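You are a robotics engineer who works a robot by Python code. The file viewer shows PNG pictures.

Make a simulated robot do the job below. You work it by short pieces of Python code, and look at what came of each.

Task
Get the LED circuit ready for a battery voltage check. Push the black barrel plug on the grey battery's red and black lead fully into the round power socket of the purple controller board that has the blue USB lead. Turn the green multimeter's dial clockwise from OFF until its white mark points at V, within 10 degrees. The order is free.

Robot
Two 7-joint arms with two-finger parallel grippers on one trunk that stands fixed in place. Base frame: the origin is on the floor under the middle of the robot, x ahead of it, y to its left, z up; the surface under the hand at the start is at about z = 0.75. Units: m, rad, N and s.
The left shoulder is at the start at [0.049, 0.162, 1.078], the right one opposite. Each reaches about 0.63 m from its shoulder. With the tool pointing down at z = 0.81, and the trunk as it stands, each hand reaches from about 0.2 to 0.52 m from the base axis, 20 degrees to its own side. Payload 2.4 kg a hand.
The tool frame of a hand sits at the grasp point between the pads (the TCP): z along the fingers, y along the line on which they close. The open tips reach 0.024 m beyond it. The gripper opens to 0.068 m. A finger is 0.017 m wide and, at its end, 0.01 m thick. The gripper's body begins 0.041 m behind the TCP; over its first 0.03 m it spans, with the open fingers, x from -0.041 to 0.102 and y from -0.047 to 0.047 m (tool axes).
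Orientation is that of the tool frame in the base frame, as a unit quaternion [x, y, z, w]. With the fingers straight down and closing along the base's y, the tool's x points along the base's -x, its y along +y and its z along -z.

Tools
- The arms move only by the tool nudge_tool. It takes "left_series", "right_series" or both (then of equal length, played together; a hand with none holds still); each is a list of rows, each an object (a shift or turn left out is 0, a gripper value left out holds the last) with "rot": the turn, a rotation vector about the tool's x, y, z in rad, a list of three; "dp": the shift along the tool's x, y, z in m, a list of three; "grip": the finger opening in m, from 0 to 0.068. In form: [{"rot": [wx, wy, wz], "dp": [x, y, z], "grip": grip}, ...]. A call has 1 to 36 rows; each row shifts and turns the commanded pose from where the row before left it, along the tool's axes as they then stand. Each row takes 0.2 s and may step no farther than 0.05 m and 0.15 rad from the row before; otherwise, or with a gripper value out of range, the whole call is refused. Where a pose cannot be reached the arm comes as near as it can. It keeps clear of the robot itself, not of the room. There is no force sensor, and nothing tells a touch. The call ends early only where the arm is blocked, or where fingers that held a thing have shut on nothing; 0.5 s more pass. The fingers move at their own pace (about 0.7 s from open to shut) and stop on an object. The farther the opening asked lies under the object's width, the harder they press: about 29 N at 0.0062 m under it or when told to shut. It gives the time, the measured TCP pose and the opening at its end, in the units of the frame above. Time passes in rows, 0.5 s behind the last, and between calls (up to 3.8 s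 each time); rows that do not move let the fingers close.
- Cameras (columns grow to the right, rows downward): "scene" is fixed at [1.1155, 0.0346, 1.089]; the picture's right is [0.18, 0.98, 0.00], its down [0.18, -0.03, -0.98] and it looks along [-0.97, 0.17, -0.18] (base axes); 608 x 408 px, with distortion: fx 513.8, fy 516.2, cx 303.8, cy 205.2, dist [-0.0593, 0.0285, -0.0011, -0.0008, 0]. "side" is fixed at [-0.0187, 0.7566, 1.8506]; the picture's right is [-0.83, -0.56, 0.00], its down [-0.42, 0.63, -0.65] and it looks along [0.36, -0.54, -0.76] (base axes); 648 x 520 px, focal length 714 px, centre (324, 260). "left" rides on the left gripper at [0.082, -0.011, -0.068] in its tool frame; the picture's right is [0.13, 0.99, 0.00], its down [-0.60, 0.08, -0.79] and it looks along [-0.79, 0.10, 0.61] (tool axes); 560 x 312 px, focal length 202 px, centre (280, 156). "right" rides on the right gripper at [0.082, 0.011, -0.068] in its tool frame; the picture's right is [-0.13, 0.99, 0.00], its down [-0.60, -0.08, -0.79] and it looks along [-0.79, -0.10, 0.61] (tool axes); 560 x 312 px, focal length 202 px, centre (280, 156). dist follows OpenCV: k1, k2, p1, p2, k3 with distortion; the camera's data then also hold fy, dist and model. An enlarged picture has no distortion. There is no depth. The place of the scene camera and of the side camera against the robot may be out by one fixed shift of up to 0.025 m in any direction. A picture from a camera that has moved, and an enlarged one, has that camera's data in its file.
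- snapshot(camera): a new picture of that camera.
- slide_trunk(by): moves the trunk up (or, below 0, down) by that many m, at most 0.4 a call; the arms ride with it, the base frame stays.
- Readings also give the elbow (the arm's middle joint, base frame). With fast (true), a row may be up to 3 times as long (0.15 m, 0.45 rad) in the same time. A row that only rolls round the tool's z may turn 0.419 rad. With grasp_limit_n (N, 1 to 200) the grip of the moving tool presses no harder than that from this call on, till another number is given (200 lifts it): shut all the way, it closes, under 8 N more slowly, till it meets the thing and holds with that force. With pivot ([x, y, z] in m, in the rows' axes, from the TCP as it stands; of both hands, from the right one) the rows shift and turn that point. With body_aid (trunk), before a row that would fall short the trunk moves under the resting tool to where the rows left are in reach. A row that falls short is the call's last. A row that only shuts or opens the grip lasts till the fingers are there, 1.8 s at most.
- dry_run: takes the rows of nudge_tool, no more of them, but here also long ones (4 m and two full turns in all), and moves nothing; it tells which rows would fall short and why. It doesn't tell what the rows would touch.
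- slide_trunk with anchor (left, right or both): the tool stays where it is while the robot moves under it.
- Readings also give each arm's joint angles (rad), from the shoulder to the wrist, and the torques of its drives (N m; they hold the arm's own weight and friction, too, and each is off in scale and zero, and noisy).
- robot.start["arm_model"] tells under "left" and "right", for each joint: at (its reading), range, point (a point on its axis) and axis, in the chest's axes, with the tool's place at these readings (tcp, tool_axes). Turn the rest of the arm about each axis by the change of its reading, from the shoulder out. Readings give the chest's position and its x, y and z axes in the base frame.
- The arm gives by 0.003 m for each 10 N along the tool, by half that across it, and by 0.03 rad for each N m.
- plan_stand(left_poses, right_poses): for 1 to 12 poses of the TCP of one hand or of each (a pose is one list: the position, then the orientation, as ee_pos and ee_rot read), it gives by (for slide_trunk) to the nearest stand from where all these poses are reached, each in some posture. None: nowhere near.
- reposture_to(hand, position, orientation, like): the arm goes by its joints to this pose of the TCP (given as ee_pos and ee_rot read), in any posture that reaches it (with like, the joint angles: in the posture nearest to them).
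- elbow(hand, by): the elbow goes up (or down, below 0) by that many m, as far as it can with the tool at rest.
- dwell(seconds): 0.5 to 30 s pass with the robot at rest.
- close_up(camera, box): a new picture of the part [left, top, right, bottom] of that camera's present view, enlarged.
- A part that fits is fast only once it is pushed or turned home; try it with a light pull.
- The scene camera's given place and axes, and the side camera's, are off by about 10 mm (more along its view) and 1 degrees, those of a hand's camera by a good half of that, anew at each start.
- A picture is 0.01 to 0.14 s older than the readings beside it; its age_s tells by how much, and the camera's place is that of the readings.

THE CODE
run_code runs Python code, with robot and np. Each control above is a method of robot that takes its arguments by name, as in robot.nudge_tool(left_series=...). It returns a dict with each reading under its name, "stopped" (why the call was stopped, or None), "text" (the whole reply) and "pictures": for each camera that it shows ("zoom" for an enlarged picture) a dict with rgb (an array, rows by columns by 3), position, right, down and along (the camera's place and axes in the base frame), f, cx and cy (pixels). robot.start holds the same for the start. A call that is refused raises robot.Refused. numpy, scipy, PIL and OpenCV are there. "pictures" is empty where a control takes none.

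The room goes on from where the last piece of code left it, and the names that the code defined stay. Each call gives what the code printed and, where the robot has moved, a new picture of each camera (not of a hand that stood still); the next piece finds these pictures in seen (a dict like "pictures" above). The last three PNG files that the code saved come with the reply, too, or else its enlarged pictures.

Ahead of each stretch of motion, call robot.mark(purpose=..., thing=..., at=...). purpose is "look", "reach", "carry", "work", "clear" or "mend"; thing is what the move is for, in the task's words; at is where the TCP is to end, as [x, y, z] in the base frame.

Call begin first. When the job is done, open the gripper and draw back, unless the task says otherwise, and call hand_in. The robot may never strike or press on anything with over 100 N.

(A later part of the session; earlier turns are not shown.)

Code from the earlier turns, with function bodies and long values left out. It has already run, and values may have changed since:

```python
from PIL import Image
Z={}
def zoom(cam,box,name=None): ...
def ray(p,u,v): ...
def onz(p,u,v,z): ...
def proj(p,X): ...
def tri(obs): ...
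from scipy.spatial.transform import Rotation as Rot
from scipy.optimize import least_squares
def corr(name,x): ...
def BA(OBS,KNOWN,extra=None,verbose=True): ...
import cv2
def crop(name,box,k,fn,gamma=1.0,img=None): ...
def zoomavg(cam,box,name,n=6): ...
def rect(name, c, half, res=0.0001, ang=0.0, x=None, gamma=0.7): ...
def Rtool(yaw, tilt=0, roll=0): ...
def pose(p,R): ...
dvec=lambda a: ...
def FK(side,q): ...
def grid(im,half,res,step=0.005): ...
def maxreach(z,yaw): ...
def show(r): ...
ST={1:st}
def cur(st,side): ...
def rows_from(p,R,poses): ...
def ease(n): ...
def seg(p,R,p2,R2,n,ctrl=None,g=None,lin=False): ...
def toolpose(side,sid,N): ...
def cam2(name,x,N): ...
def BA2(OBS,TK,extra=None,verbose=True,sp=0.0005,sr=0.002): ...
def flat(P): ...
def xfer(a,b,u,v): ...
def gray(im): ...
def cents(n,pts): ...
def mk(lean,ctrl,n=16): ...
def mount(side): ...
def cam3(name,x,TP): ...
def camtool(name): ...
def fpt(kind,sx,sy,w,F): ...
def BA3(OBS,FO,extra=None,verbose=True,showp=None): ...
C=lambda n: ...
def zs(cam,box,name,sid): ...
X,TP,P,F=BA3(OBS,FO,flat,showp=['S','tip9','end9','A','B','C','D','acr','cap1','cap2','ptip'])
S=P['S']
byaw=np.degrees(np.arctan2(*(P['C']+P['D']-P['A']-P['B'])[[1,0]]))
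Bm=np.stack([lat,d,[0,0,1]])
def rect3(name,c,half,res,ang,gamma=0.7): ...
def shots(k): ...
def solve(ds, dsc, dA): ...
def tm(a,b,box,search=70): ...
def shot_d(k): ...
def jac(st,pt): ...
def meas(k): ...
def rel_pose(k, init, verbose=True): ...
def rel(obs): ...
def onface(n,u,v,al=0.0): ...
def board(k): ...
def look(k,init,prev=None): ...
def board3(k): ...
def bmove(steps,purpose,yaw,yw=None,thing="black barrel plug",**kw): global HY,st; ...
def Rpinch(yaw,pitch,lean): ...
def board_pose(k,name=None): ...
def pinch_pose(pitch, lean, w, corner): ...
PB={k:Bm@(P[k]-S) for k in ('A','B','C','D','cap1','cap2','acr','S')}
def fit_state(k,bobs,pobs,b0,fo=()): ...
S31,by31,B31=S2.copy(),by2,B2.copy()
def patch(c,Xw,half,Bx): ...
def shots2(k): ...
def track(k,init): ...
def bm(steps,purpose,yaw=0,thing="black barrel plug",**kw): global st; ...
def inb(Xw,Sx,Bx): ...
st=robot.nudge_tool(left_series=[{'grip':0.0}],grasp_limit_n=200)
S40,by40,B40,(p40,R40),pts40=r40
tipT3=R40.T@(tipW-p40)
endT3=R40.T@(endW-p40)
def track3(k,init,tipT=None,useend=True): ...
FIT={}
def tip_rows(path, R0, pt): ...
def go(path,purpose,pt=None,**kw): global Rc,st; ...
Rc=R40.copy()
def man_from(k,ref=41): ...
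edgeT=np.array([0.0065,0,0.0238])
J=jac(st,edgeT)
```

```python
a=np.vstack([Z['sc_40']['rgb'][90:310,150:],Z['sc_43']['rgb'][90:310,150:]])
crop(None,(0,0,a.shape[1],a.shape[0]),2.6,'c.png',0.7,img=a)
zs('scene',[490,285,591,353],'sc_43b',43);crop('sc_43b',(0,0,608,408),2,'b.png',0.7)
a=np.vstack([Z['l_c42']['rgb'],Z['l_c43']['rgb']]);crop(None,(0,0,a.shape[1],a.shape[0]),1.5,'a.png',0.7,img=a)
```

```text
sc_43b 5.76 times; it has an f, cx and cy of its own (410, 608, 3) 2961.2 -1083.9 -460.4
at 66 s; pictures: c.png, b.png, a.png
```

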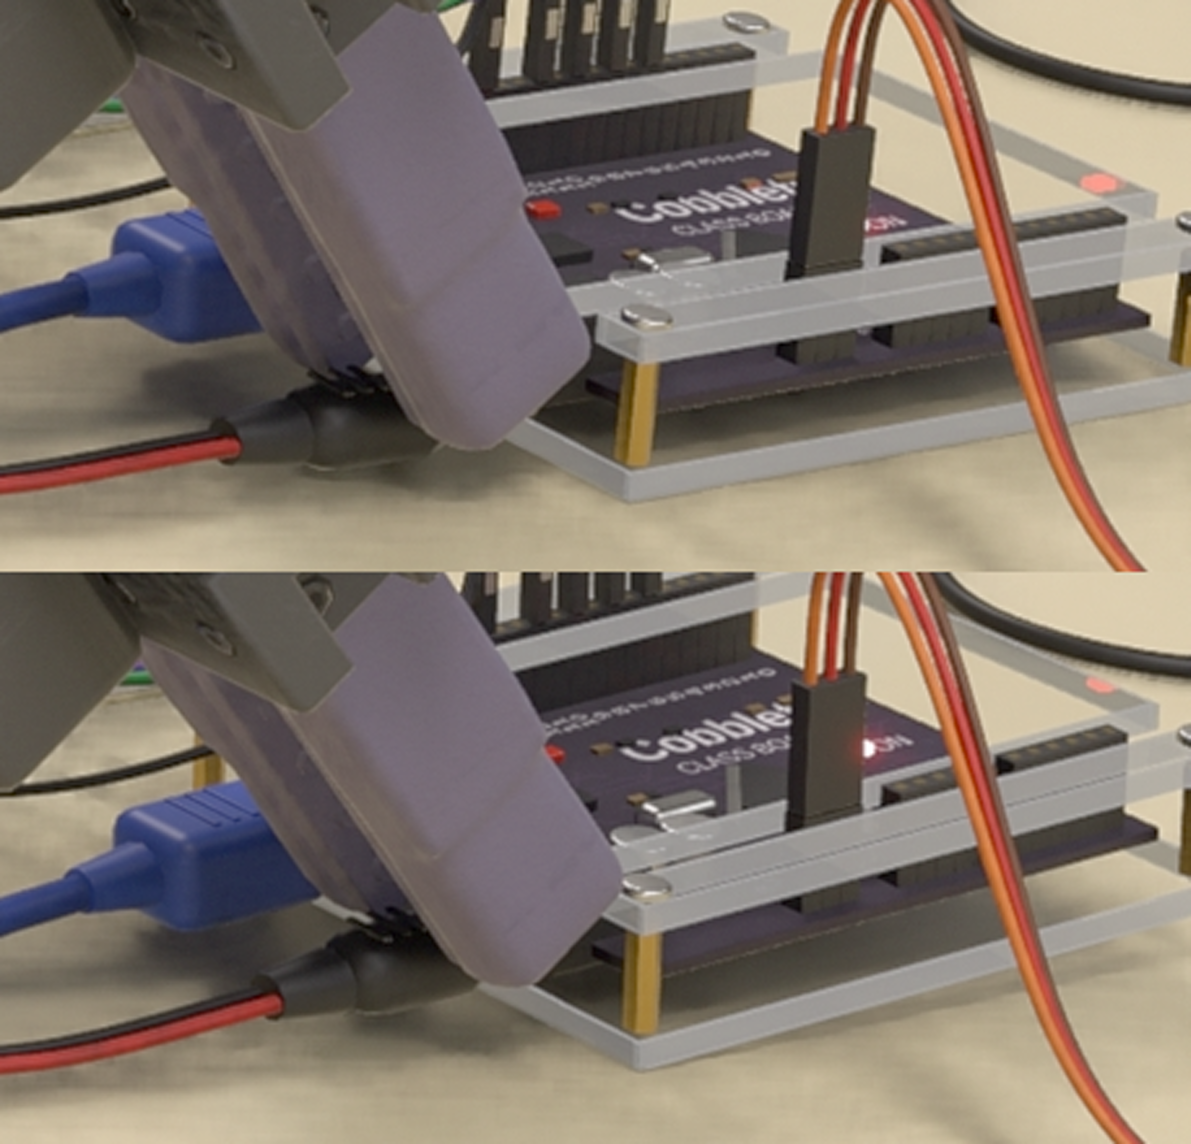

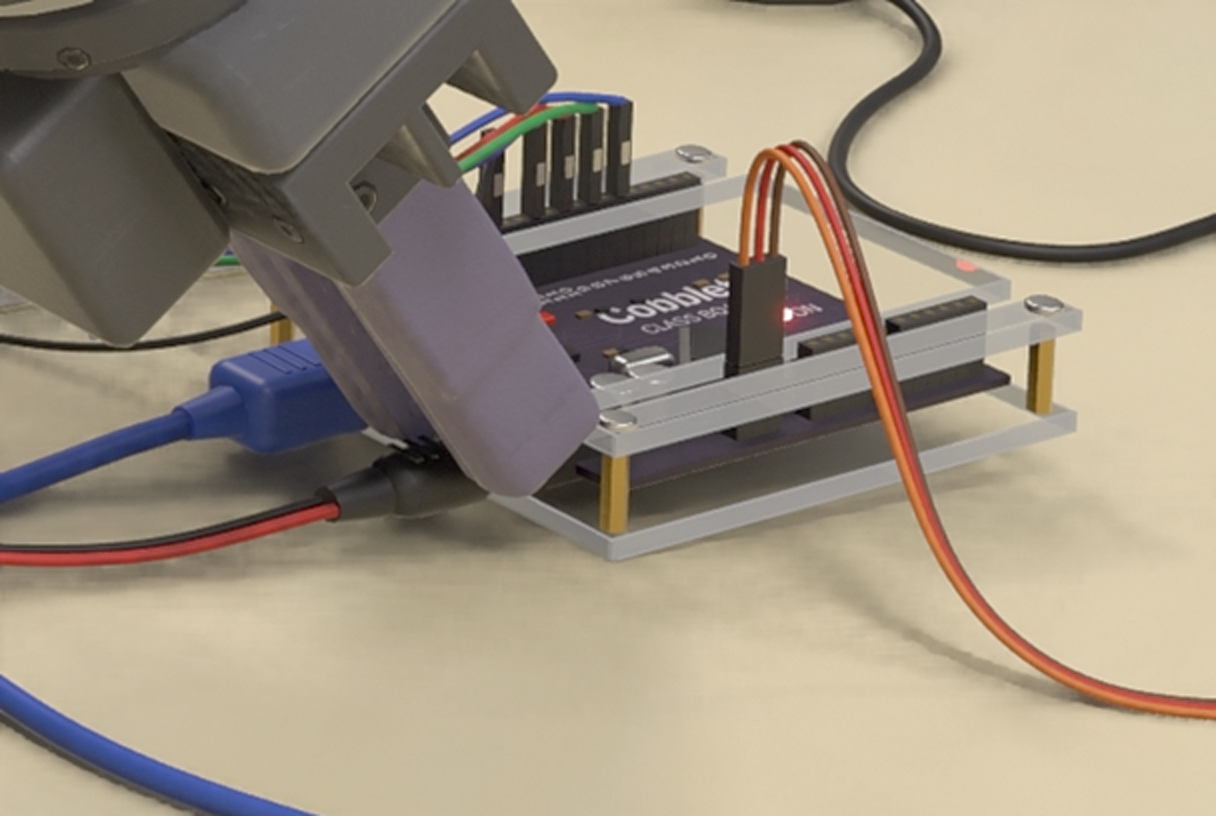

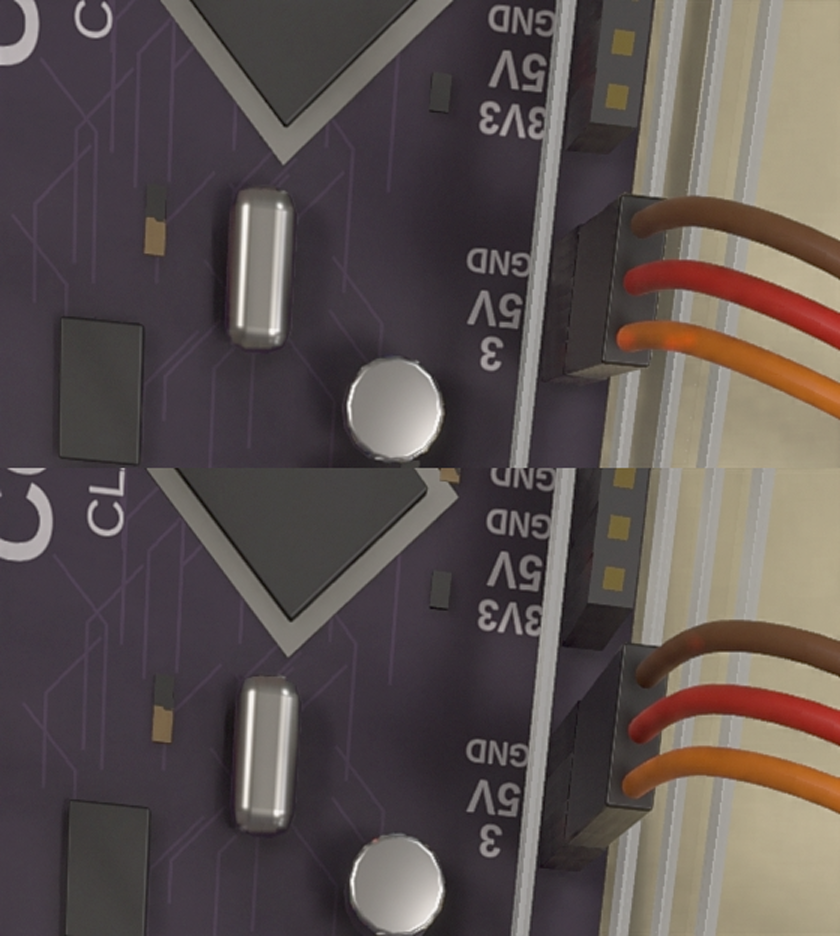

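```python
def track4(k,init,bobs=(),hobs=(),useend=True,tipT=None):
    tipT=tipT3 if tipT is None else tipT
    W=lambda f:S31+B31.T@PB[f]
    fixed=[]
    items=[('s',31,(242,224,268,250),'b',W('A')),('s',31,(252,306,294,356),'b',(W('cap1')+W('cap2'))/2),('s',31,(205,400,285,470),'b',onz(C('s_31'),245,435,0.7585)),('sc',31,(378,208,420,292),'b',W('A')-[0,0,0.008]),
           ('s',40,(262,146,292,176),'h',p40+R40@np.array([0.008,0.015,0.006]))]
    u,v=proj(C('sc_31'),W('D')).astype(int);items.append(('sc',31,(u-14,v-9,u+20,v+20),'b',W('D')))
    if useend: items.append(('sc',40,(224,246,252,272),'h',p40+R40@endT3))
    for n,r0,box,kind,Xr in items:
        try: s_,q=tm(n+'_%d'%r0,n+'_%d'%k,box,70)
        except Exception: continue
        if q>0.75: fixed.append((n+'_%d'%r0,kind,Xr,proj(C(n+'_%d'%r0),Xr)+s_,q))
    for n,pt,uv in hobs: fixed.append((n+'_40','h',p40+R40@pt,np.array(uv),1))
    rp=Rot.from_matrix(cur(ST[k],'left')[1]@cur(ST[40],'left')[1].T).as_rotvec()
    def un(x):
        Bx=(B40.T@Rot.from_rotvec(np.radians(x[9:12])).as_matrix()).T;Sx=S40+B40.T@x[6:9]/1000
        R=Rot.from_rotvec(x[3:6]/1000).as_matrix()@R40;return Sx,Bx,{('left',k):(Sx+Bx.T@x[:3]/1000-R@tipT,R)}
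    def res(x,ob):
        Sx,Bx,T=un(x);p,R=T[('left',k)];r=[(x[3:6]-rp*1000)/2.5,(p-p40-cur(ST[k],'left')[0]+cur(ST[40],'left')[0])*1000/1.5,x[9:11]/10]
        for n,kind,Xr,uv,q in fixed: r.append((proj(C(n),Sx+Bx.T@B31@(Xr-S31) if kind=='b' else p+R@R40.T@(Xr-p40))-uv)/0.5)
        for f,b,uv,q in ob: r.append((proj(cam3(b,X,T),Sx+Bx.T@PB[f])-uv)/0.5)
        for f,b,u,v in bobs: r.append((proj(cam3(b,X,T),Sx+Bx.T@PB[f])-[u,v])/0.8)
        return np.concatenate(r)
    x=least_squares(res,np.r_[init,rp*1000,np.zeros(6)],args=([],)).x
    for it in range(2):
        Sx,Bx,T=un(x);ob=[]
        for f,a,b in (('A','l_d31','l_d%d'),('acr','l_d31','l_d%d'),('cap1','l_c31','l_d%d'),('cap2','l_c31','l_c%d'),('usb','l_d31','l_u%d')):
            c=cam3(b%k,X,T);Xw=Sx+Bx.T@PB[f]
            m=cv2.matchTemplate(patch(c,Xw,0.0042+(0.0015 if f=='usb' else 0),Bx),patch(C(a),W(f),0.0027+(0.0015 if f=='usb' else 0),B31),cv2.TM_CCOEFF_NORMED);_,mx,_,(u,v)=cv2.minMaxLoc(m[1:-1,1:-1]);u+=1;v+=1
            sp=lambda a,b,c:0.5*(a-c)/(a-2*b+c);o=(m.shape[0]-1)/2
            if mx>0.7: ob.append((f,b%k,proj(c,Xw+(u+sp(*m[v,u-1:u+2])-o)*1e-4*Bx[0]-(v+sp(*m[v-1:v+2,u])-o)*1e-4*Bx[1]),mx))
        s=least_squares(res,x,args=(ob,),loss='soft_l1');x=s.x
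    Sx,Bx,T=un(x);p,R=T[('left',k)];FIT[k]=(Sx,Bx,p,R);TP[('left',k)]=(p,R)
    print(k,'TIP',x[:3].round(2),'tilt rel',round(np.degrees(np.arcsin((Bx@R)[1,2])),2),'yaw rel',round(np.degrees(np.arcsin((Bx@R)[1,1])),2),'BOARD moved',x[6:9].round(2),'pitch,roll,yaw',x[9:12].round(2),'cost',round(s.cost,1),[f[4] for f in fixed],[(o[0],round(o[3],2)) for o in ob])
    print('  cover edge in tool (x,z) mm',(R.T@(Sx+Bx.T@[0,0,0.0083]-p)*1000).round(2)[[0,2]])
    return x
track4(40,[0.6,1.9,-4.6])
track4(41,[0,5,-2],bobs=[('A','l_d41',477.2,217.0),('acr','l_d41',387.3,243.3)],hobs=[('sc',endT3,(247.6,225.1))],useend=False)
track4(42,[0,5.6,-1],bobs=[('A','l_d42',473.2,219.2),('acr','l_d42',384.6,247.2),('cap2','l_c42',262.8,272.8)],hobs=[('sc',endT3,(254.35,228.65))],useend=False)
x43=track4(43,[0,6.5,-1],bobs=[('A','l_d43',474.8,218.8),('acr','l_d43',385.2,246.5),('cap1','l_d43',317.8,30.2),('cap2','l_c43',263.8,278.5),('C','sc_43b',521.3,151.3),('D','sc_43b',346.8,76.3),('A','sc_43b',308.8,209.3)])
for k in (41,42,43): print(k,tm('l_e40','l_e%d'%k,(296,50,362,100),12),tm('l_e40','l_e%d'%k,(288,205,345,255),12))
```

```text
40 TIP [ 0.58  1.85 -4.61] tilt rel 35.15 yaw rel -0.34 BOARD moved [ 0.12 -0.17  0.01] pitch,roll,yaw [-0.02  0.03  0.2 ] cost 1.9 [0.986, 0.996, 0.99, 0.985, 1.0, 0.992, 1.0] [('A', 0.93), ('cap2', 0.95)]
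  cover edge in tool (x,z) mm [12.55 23.76]
41 TIP [ 0.32  4.61 -2.27] tilt rel 27.41 yaw rel -0.24 BOARD moved [-0.61  0.47  0.66] pitch,roll,yaw [-0.62  0.23 -0.04] cost 11.8 [0.835, 0.996, 0.991, 0.976, 0.984, 0.994, 1] [('A', 0.85), ('cap1', 0.77), ('cap2', 0.86)]
  cover edge in tool (x,z) mm [ 7.4  23.87]
42 TIP [ 0.55  5.67 -1.22] tilt rel 30.04 yaw rel -0.98 BOARD moved [0.3  0.99 0.62] pitch,roll,yaw [-0.6   0.34  0.56] cost 9.2 [0.832, 0.999, 0.984, 0.975, 0.989, 1] [('A', 0.86), ('cap1', 0.86), ('cap2', 0.88)]
  cover edge in tool (x,z) mm [ 6.48 24.29]
43 TIP [ 0.35  6.43 -1.05] tilt rel 35.31 yaw rel -0.78 BOARD moved [-0.12  0.67 -0.2 ] pitch,roll,yaw [ 4.93 -0.48  0.5 ] cost 20.8 [0.874, 0.977, 0.969, 0.947, 0.989, 0.934, 0.906] [('A', 0.87), ('cap1', 0.92), ('cap2', 0.9)]
  cover edge in tool (x,z) mm [ 6.79 24.03]
41 (array([ 0.2227, -0.0616], dtype=float32), 0.962) (array([0.7545, 0.2678], dtype=float32), 0.983)
42 (array([0.2912, 0.1937], dtype=float32), 0.959) (array([0.7142, 0.265 ], dtype=float32), 0.985)
43 (array([0.0941, 0.0355], dtype=float32), 0.973) (array([ 1.0984, -0.438 ], dtype=float32), 0.991)
at 66 s; pictures: none, as the robot has not moved
```

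```python
go([(0,0.2,0.5,-1.3),(0,0.4,1.9,-3.1),(0,0.2,4.0,-4.3),(0,-0.3,6.2,-4.6),(0,-0.6,7.7,-4.6)],'work',pt=edgeT)
ST[44]=st;shots2(44);crop('s_44',(220,130,400,300),6,'b.png',0.7)
try: x44=track4(44,[0,7,-0.3])
except Exception as e: print(e)
```

```text
[0.4484, 0.4707, 0.7854] [0.616, 0.728, 0.195, -0.229] 0.0079 [6.29, -2.11, 3.7, -0.76, -0.7, -0.16, -0.04] None
44 TIP [ 0.18  7.11 -0.71] tilt rel 34.78 yaw rel 0.03 BOARD moved [-1.13  3.71 -0.04] pitch,roll,yaw [ 0.48  0.32 -0.62] cost 57.6 [0.865, 0.993, 0.985, 0.981, 0.997, 0.992, 0.78] [('A', 0.88), ('cap1', 0.91), ('cap2', 0.84)]
  cover edge in tool (x,z) mm [ 5.93 23.91]
at 67 s; pictures: scene, left, side, a.png, c.png, b.png
```

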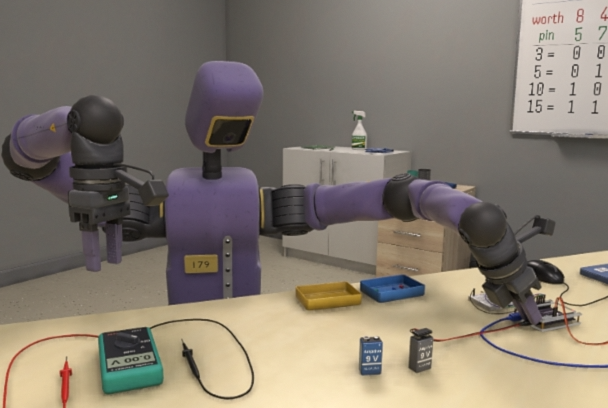

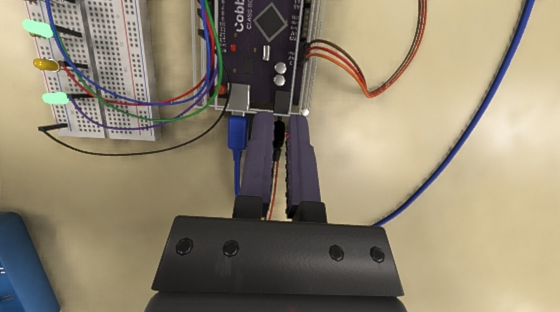

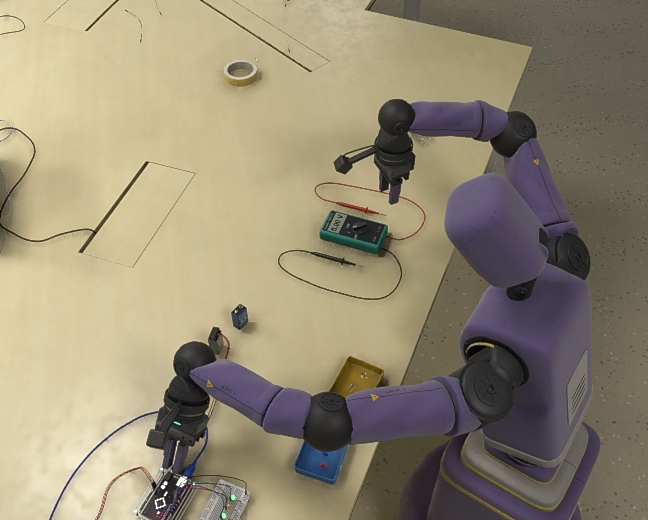

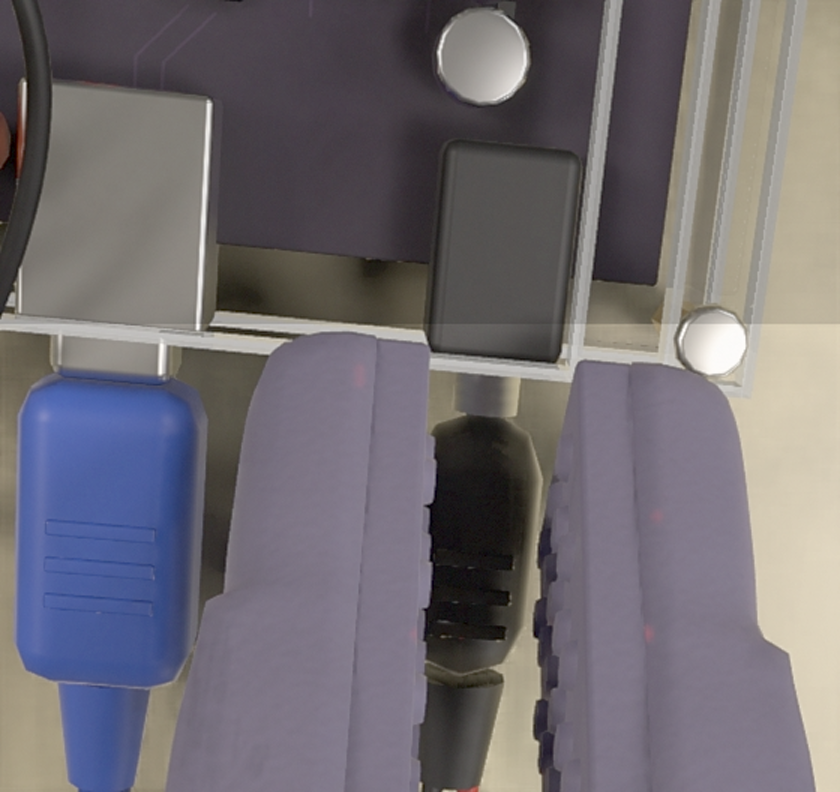

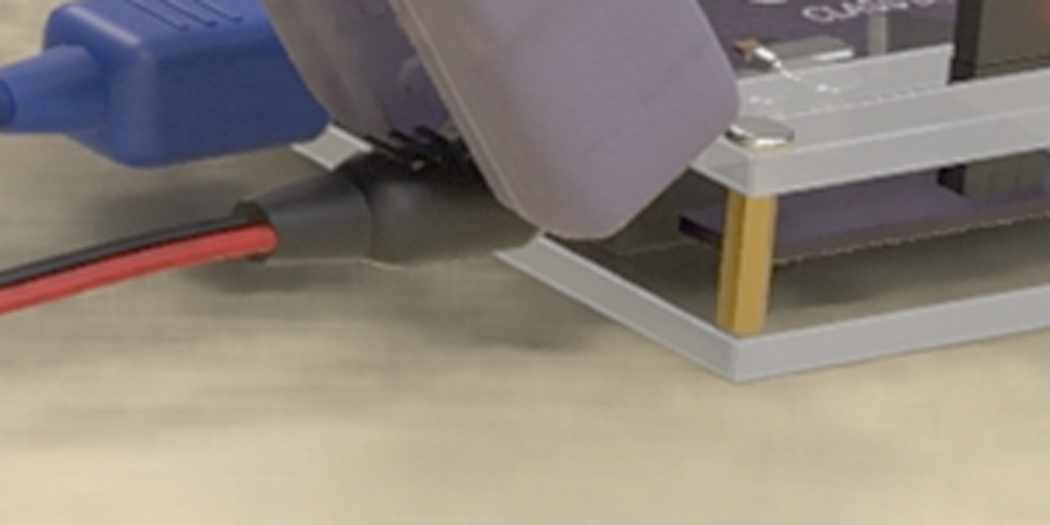

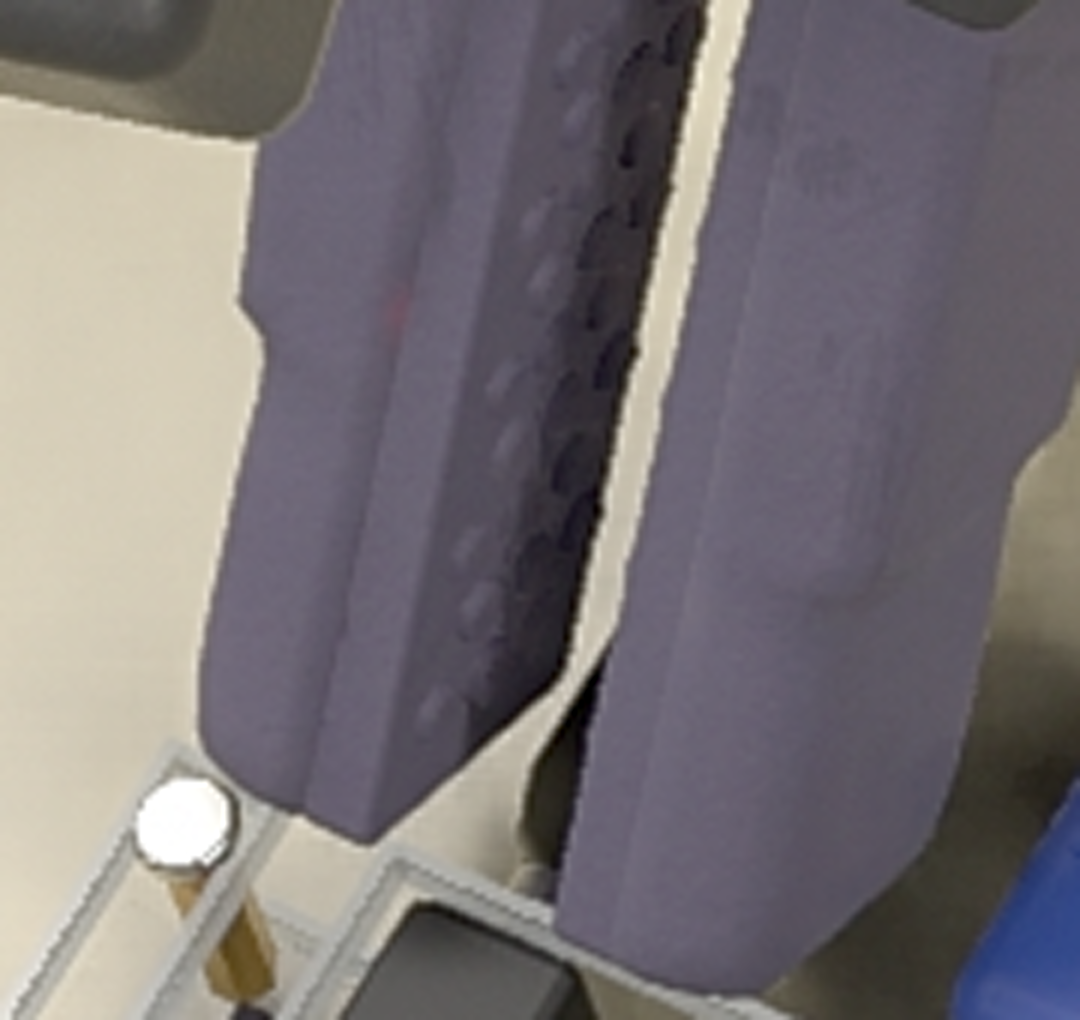

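```python
x44=track4(44,[0,7,-0.3],useend=False,hobs=[('sc',endT3,(190+254/3.5-.4,170+230/3.5-.4))])
go([(0,-1.5,0,0),(0.3,-4.2,0,0),(0.6,-6.8,0,0),(0.8,-8,0,0)],'work')
ST[45]=st;shots2(45);crop('s_45',(220,130,400,300),6,'b.png',0.7)
d_,q=tm('sc_44','sc_45',(250,222,280,248),60);print(d_,q)
x45=track4(45,[0,7,-0.3],useend=False,hobs=[('sc',endT3,(190+254/3.5-.4+d_[0],170+230/3.5-.4+d_[1]))])
print(tm('l_d44','l_d45',(280,80,400,240),30))
```

```text
44 TIP [ 0.11  7.1  -0.17] tilt rel 34.69 yaw rel 0.06 BOARD moved [-1.13  3.8   0.05] pitch,roll,yaw [ 0.42  0.31 -0.58] cost 6.4 [0.865, 0.993, 0.985, 0.981, 0.997, 0.992, 1] [('A', 0.9), ('cap1', 0.93), ('cap2', 0.86)]
  cover edge in tool (x,z) mm [ 5.61 24.37]
[0.45, 0.4629, 0.7845] [0.614, 0.728, 0.196, -0.232] 0.0079 [4.69, -3.16, 3.65, -0.71, 0.13, 0.01, -0.11] None
[-24.3807   5.6099] 0.979
45 TIP [ 0.07  7.18 -0.06] tilt rel 34.76 yaw rel 0.05 BOARD moved [-0.6  -4.19 -0.09] pitch,roll,yaw [ 0.7   0.12 -0.4 ] cost 2.7 [0.848, 0.992, 0.99, 0.982, 0.998, 0.992, 1] [('A', 0.89), ('cap1', 0.93), ('cap2', 0.83)]
  cover edge in tool (x,z) mm [ 5.5  24.41]
(array([-0.0561,  0.2963], dtype=float32), 0.995)
at 68 s; pictures: scene, left, side, a.png, c.png, b.png
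```

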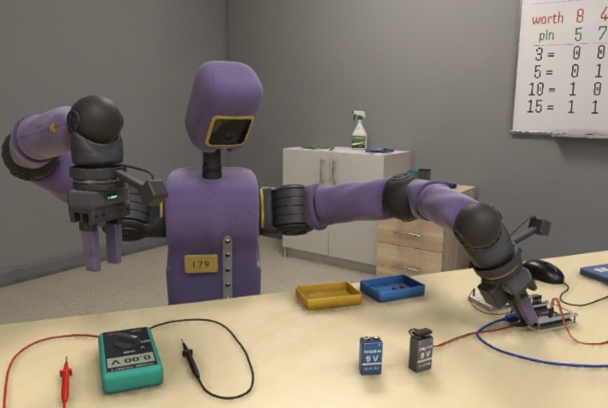

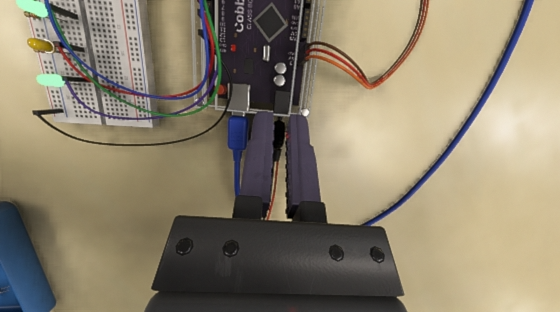

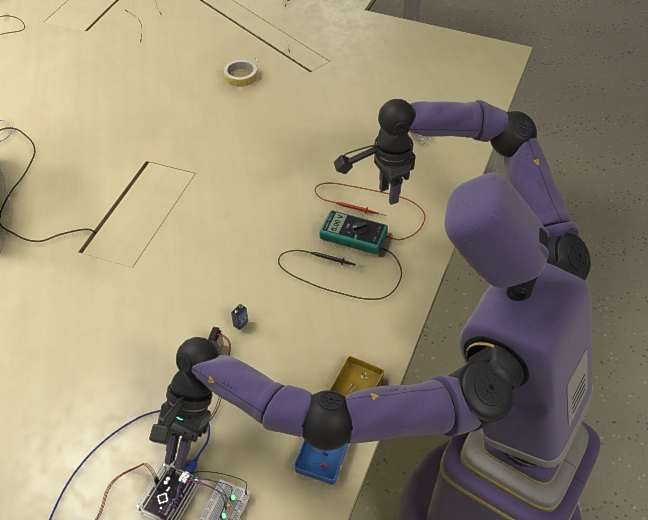

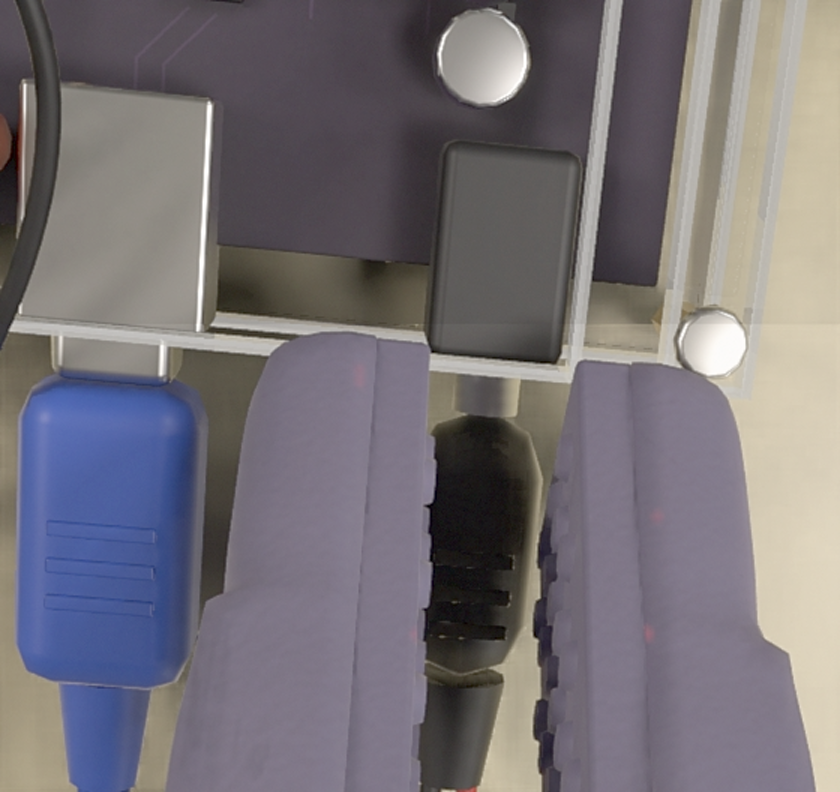

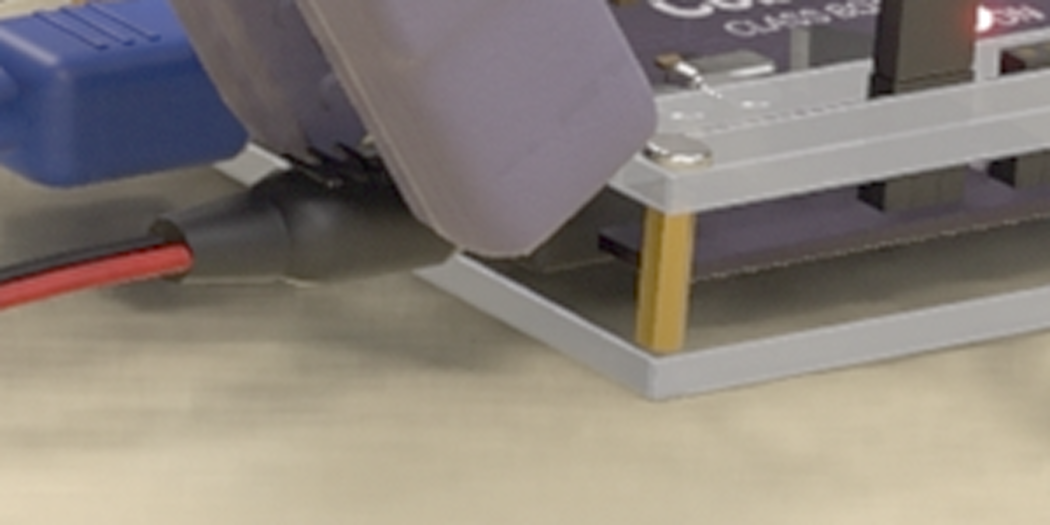

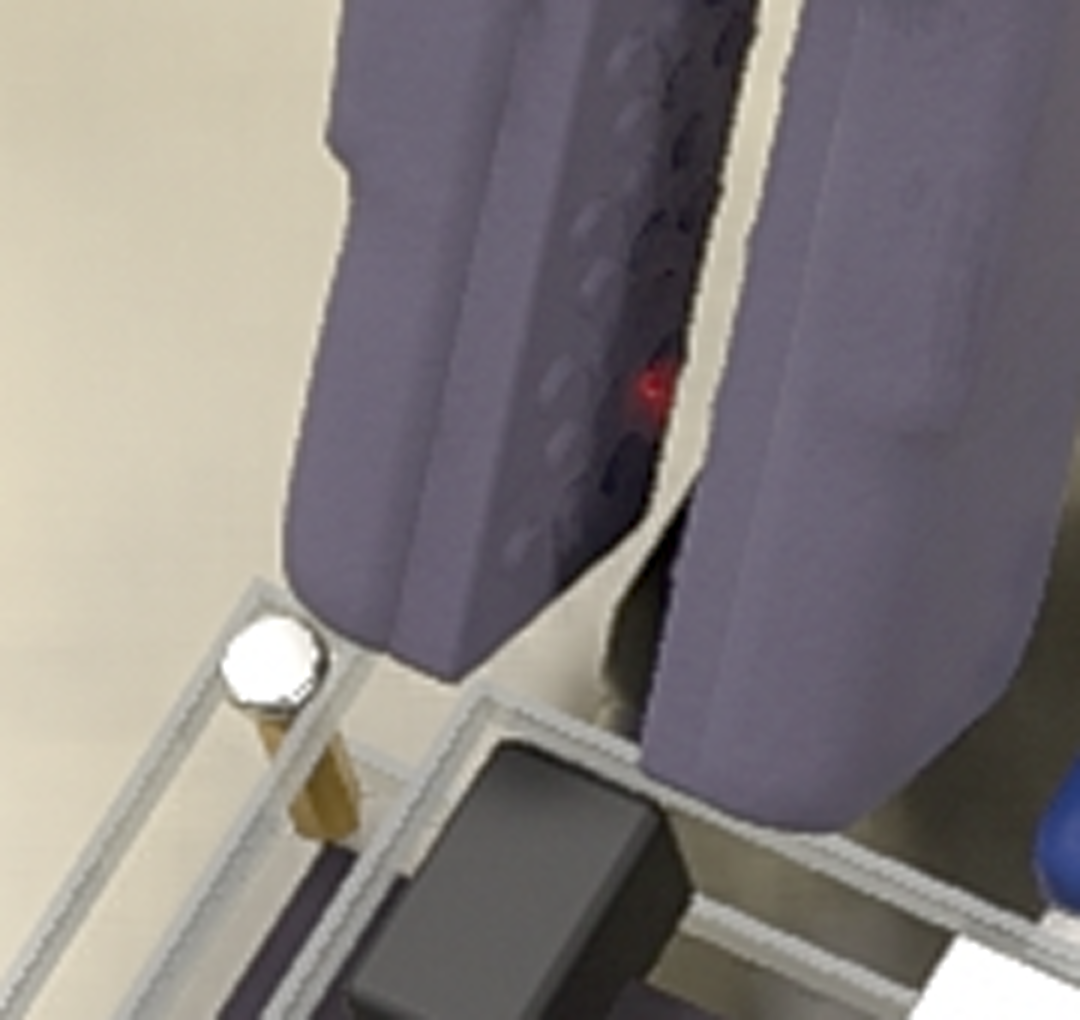

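```python
p,_=cur(st,'left')
p1=p+np.array([0,0,0.0012])+B40[1]*0.0004
p2=p1+np.array([0,0,0.11])-B40[1]*0.05-B40[0]*0.01
poses=[(p1,Rc,None),(p1,Rc,0.015)]+seg(p1,Rc,p2,Rc,7,ctrl=p1+np.array([0,0,0.06])-B40[1]*0.015)
rows=rows_from(p,Rc,poses);rows[1]={'grip':0.015};rows[6]['grip']=0.03
d=robot.dry_run(left_series=rows)['text'];print(d)
if 'every row is in reach' in d:
    robot.mark(purpose='clear',thing='black barrel plug',at=p2.tolist())
    st=robot.nudge_tool(left_series=rows);ST[46]=st
    print(st['left_ee_pos'],st['left_grip_width'],st['stopped'])
    zs('scene',[475,285,576,353],'sc_46',46);zs('side',[120,425,228,511],'s_46',46)
    crop('sc_46',(100,60,608,330),2.4,'a.png',0.7);crop('s_46',(0,0,648,516),1.8,'b.png',0.8)
```

```text
every row is in reach
[0.4503, 0.4122, 0.8956] 0.0297 None
sc_46 5.78 times; it has an f, cx and cy of its own (410, 608, 3) 2970.5 -998.5 -461.5
s_46 6.00 times; it has an f, cx and cy of its own (520, 648, 3) 4286.1 1224.0 -988.0
at 71 s; pictures: scene, left, side, a.png, b.png
```

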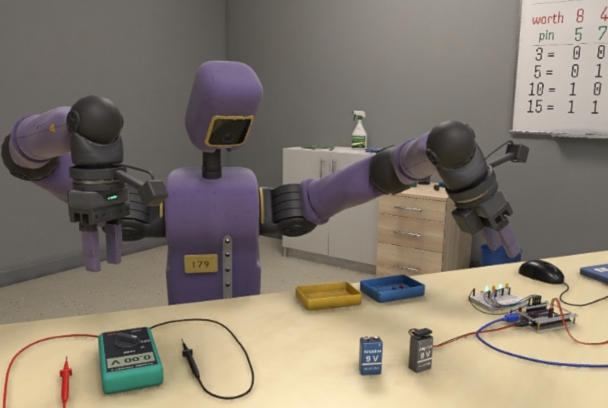

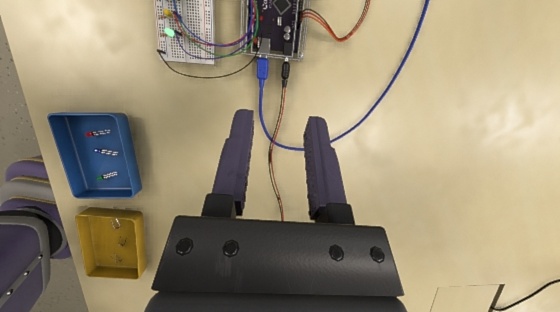

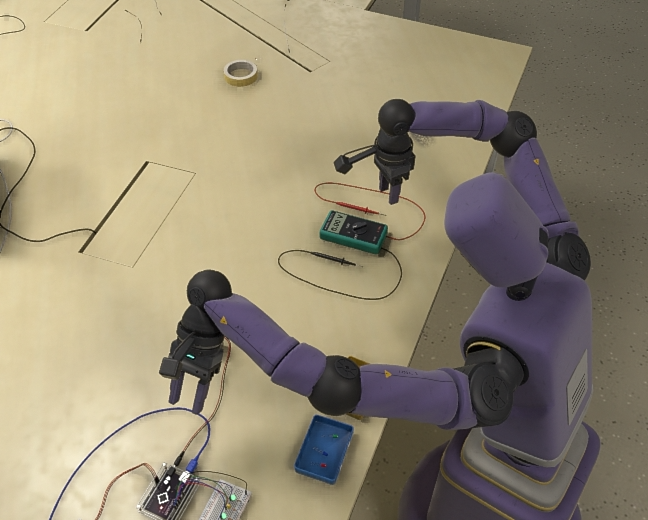

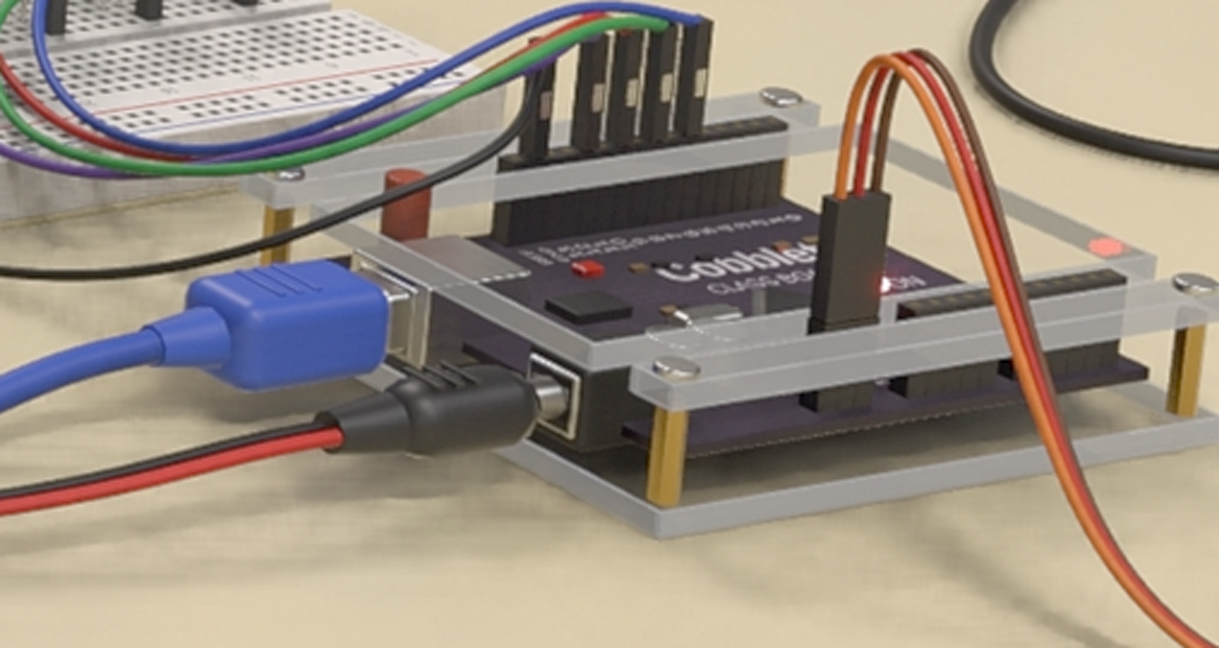

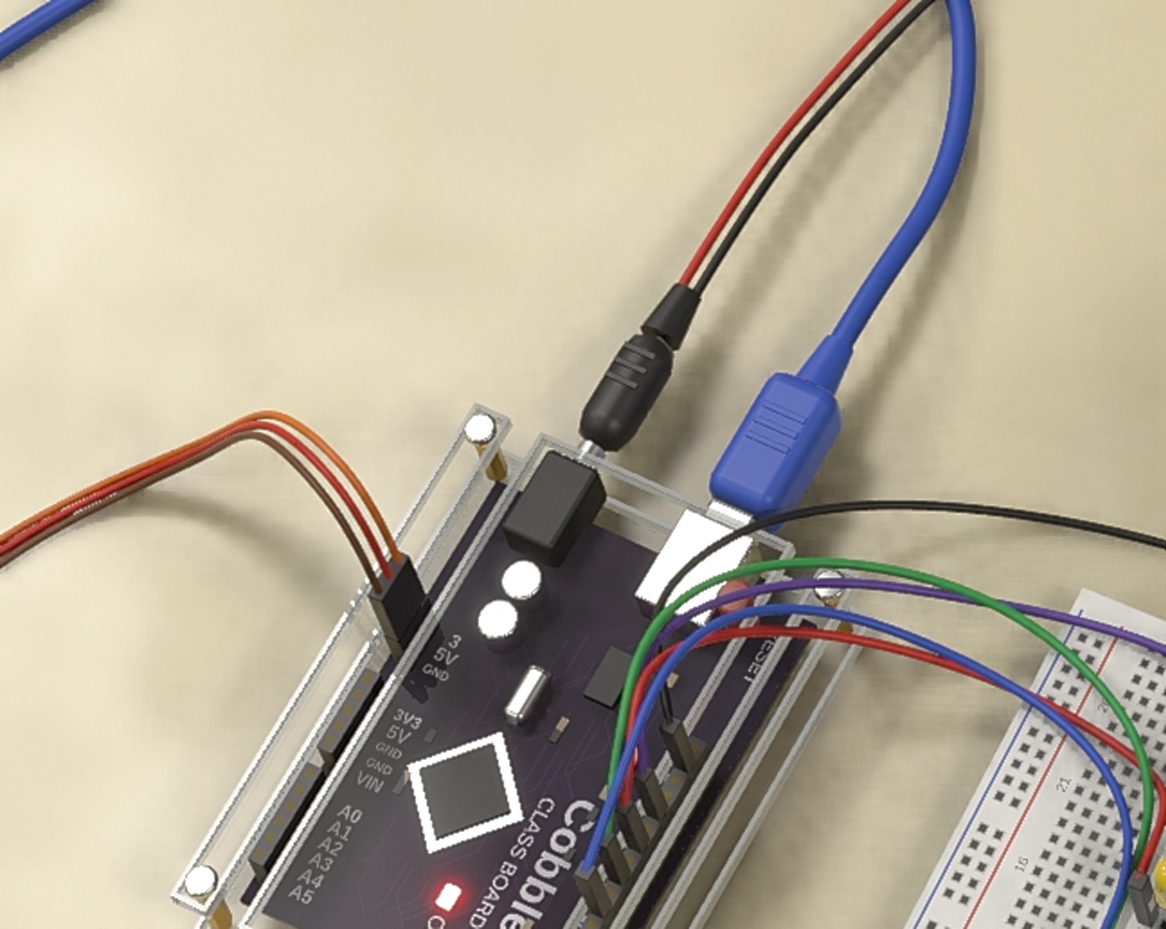

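```python
zs('left',[240,40,333,92],'l_f46',46);zs('side',[308,198,398,270],'s_m46',46)
a=robot.snapshot(camera='right')['pictures']['right']['rgb']
Image.fromarray(cv2.resize(np.vstack([Z['l_f46']['rgb'],a]),None,fx=1.8,fy=1.8,interpolation=cv2.INTER_CUBIC)).save('a.png')
crop('s_m46',(0,0,Z['s_m46']['rgb'].shape[1],Z['s_m46']['rgb'].shape[0]),1.6,'b.png',0.8)
now=robot.snapshot(camera='scene')['pictures']['scene']['rgb'];s0=robot.start['pictures']['scene']['rgb']
Image.fromarray(cv2.resize(np.vstack([s0[230:],now[230:]]),None,fx=2.2,fy=2.2,interpolation=cv2.INTER_CUBIC)).save('c.png')
A_=onz(C('s_46'),480/1.8,428/1.8,S[2]+0.0086);C_=onz(C('s_46'),201/1.8,881/1.8,S[2]+0.0086)
print('board shift mm',(Bm@((A_+C_)/2-S)-(PB['A']+PB['C'])/2)*1000,'turn',np.degrees(np.arctan2(*(C_-A_)[1::-1]))-byaw)
```

```text
l_f46 6.00 times; it has an f, cx and cy of its own (312, 560, 3) 1214.2 241.0 696.0
s_m46 7.20 times; it has an f, cx and cy of its own (520, 648, 3) 5143.3 115.2 447.2
board shift mm [-10.7873   1.0138   0.0322] turn -1.3207662541508967
at 71 s; pictures: a.png, b.png, c.png
```

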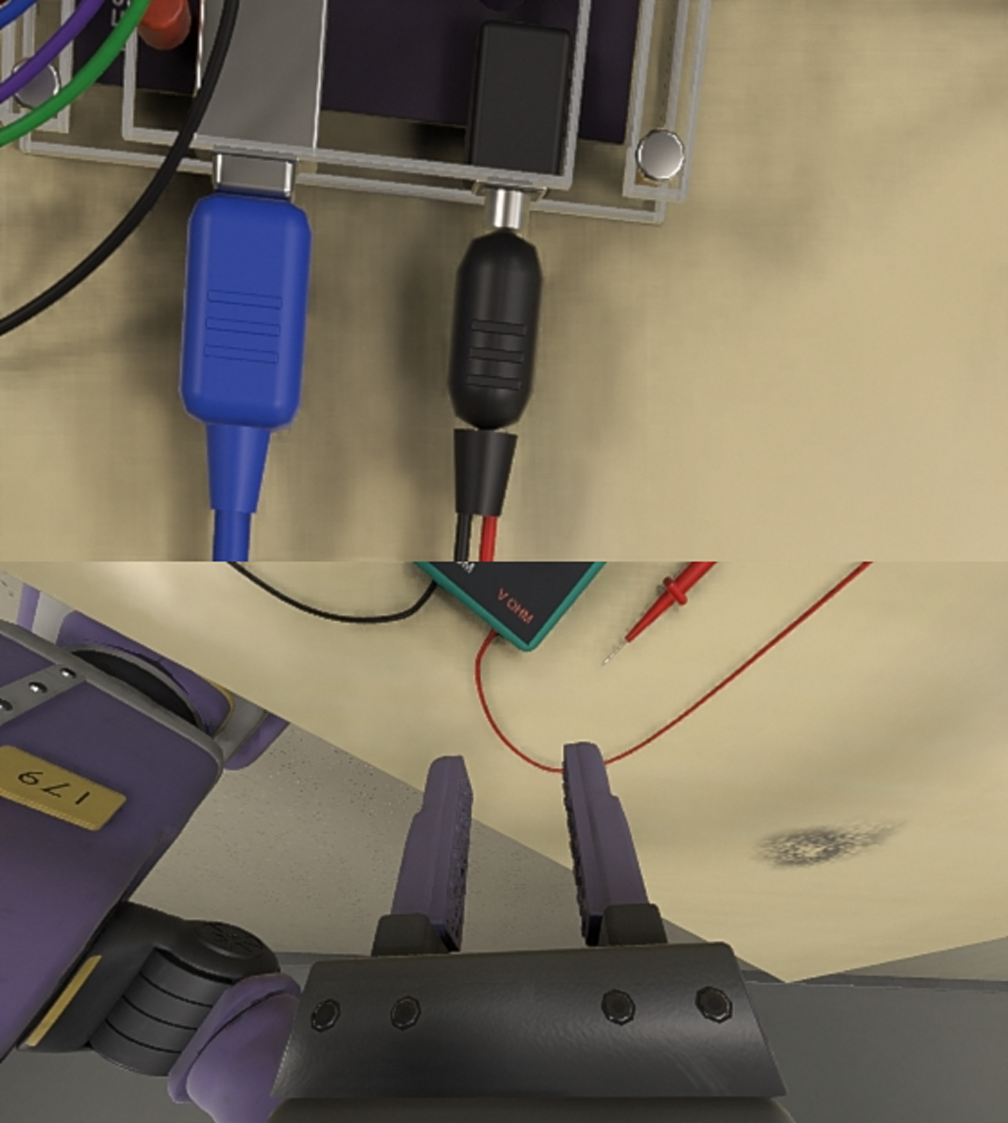

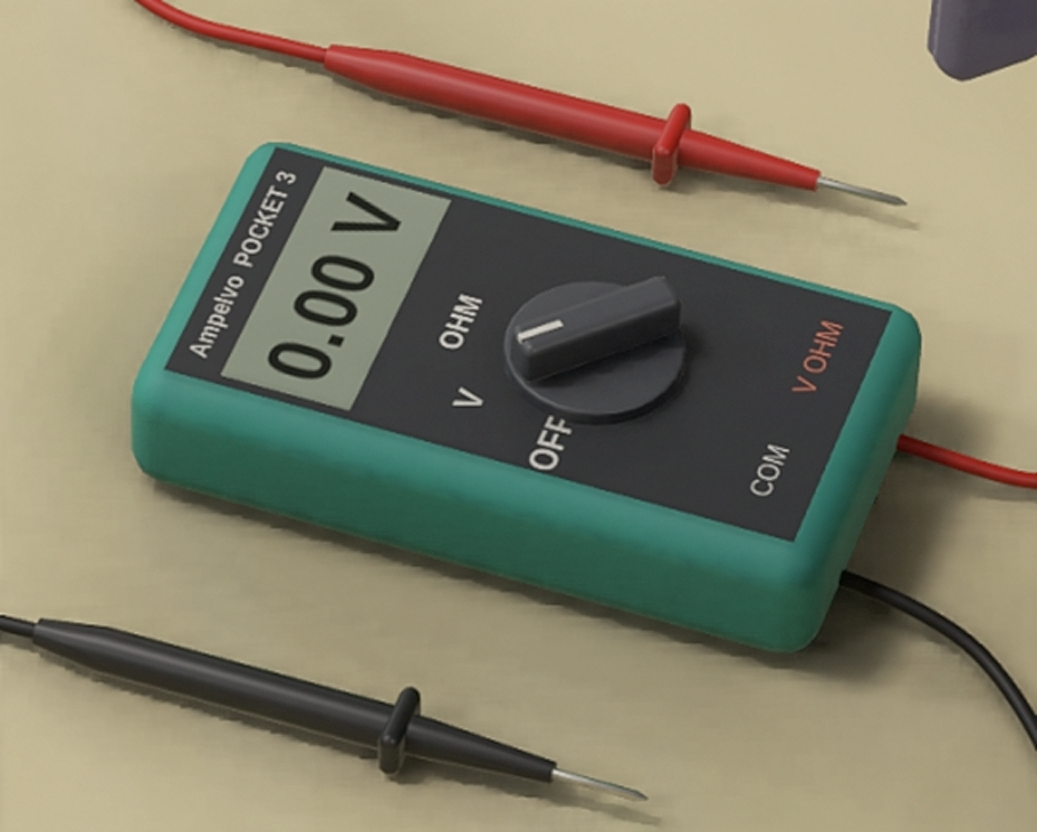

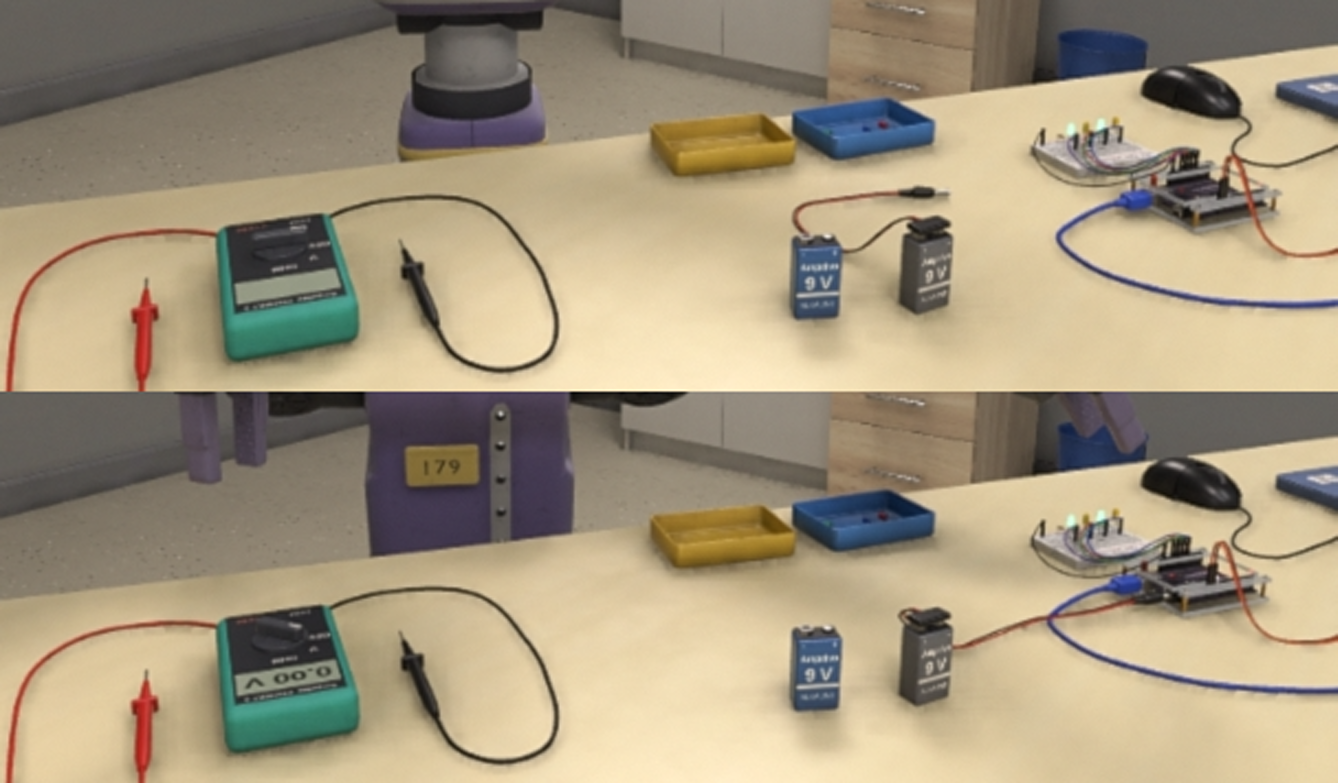

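Request:
hand_in()

```text
Handed in.
```

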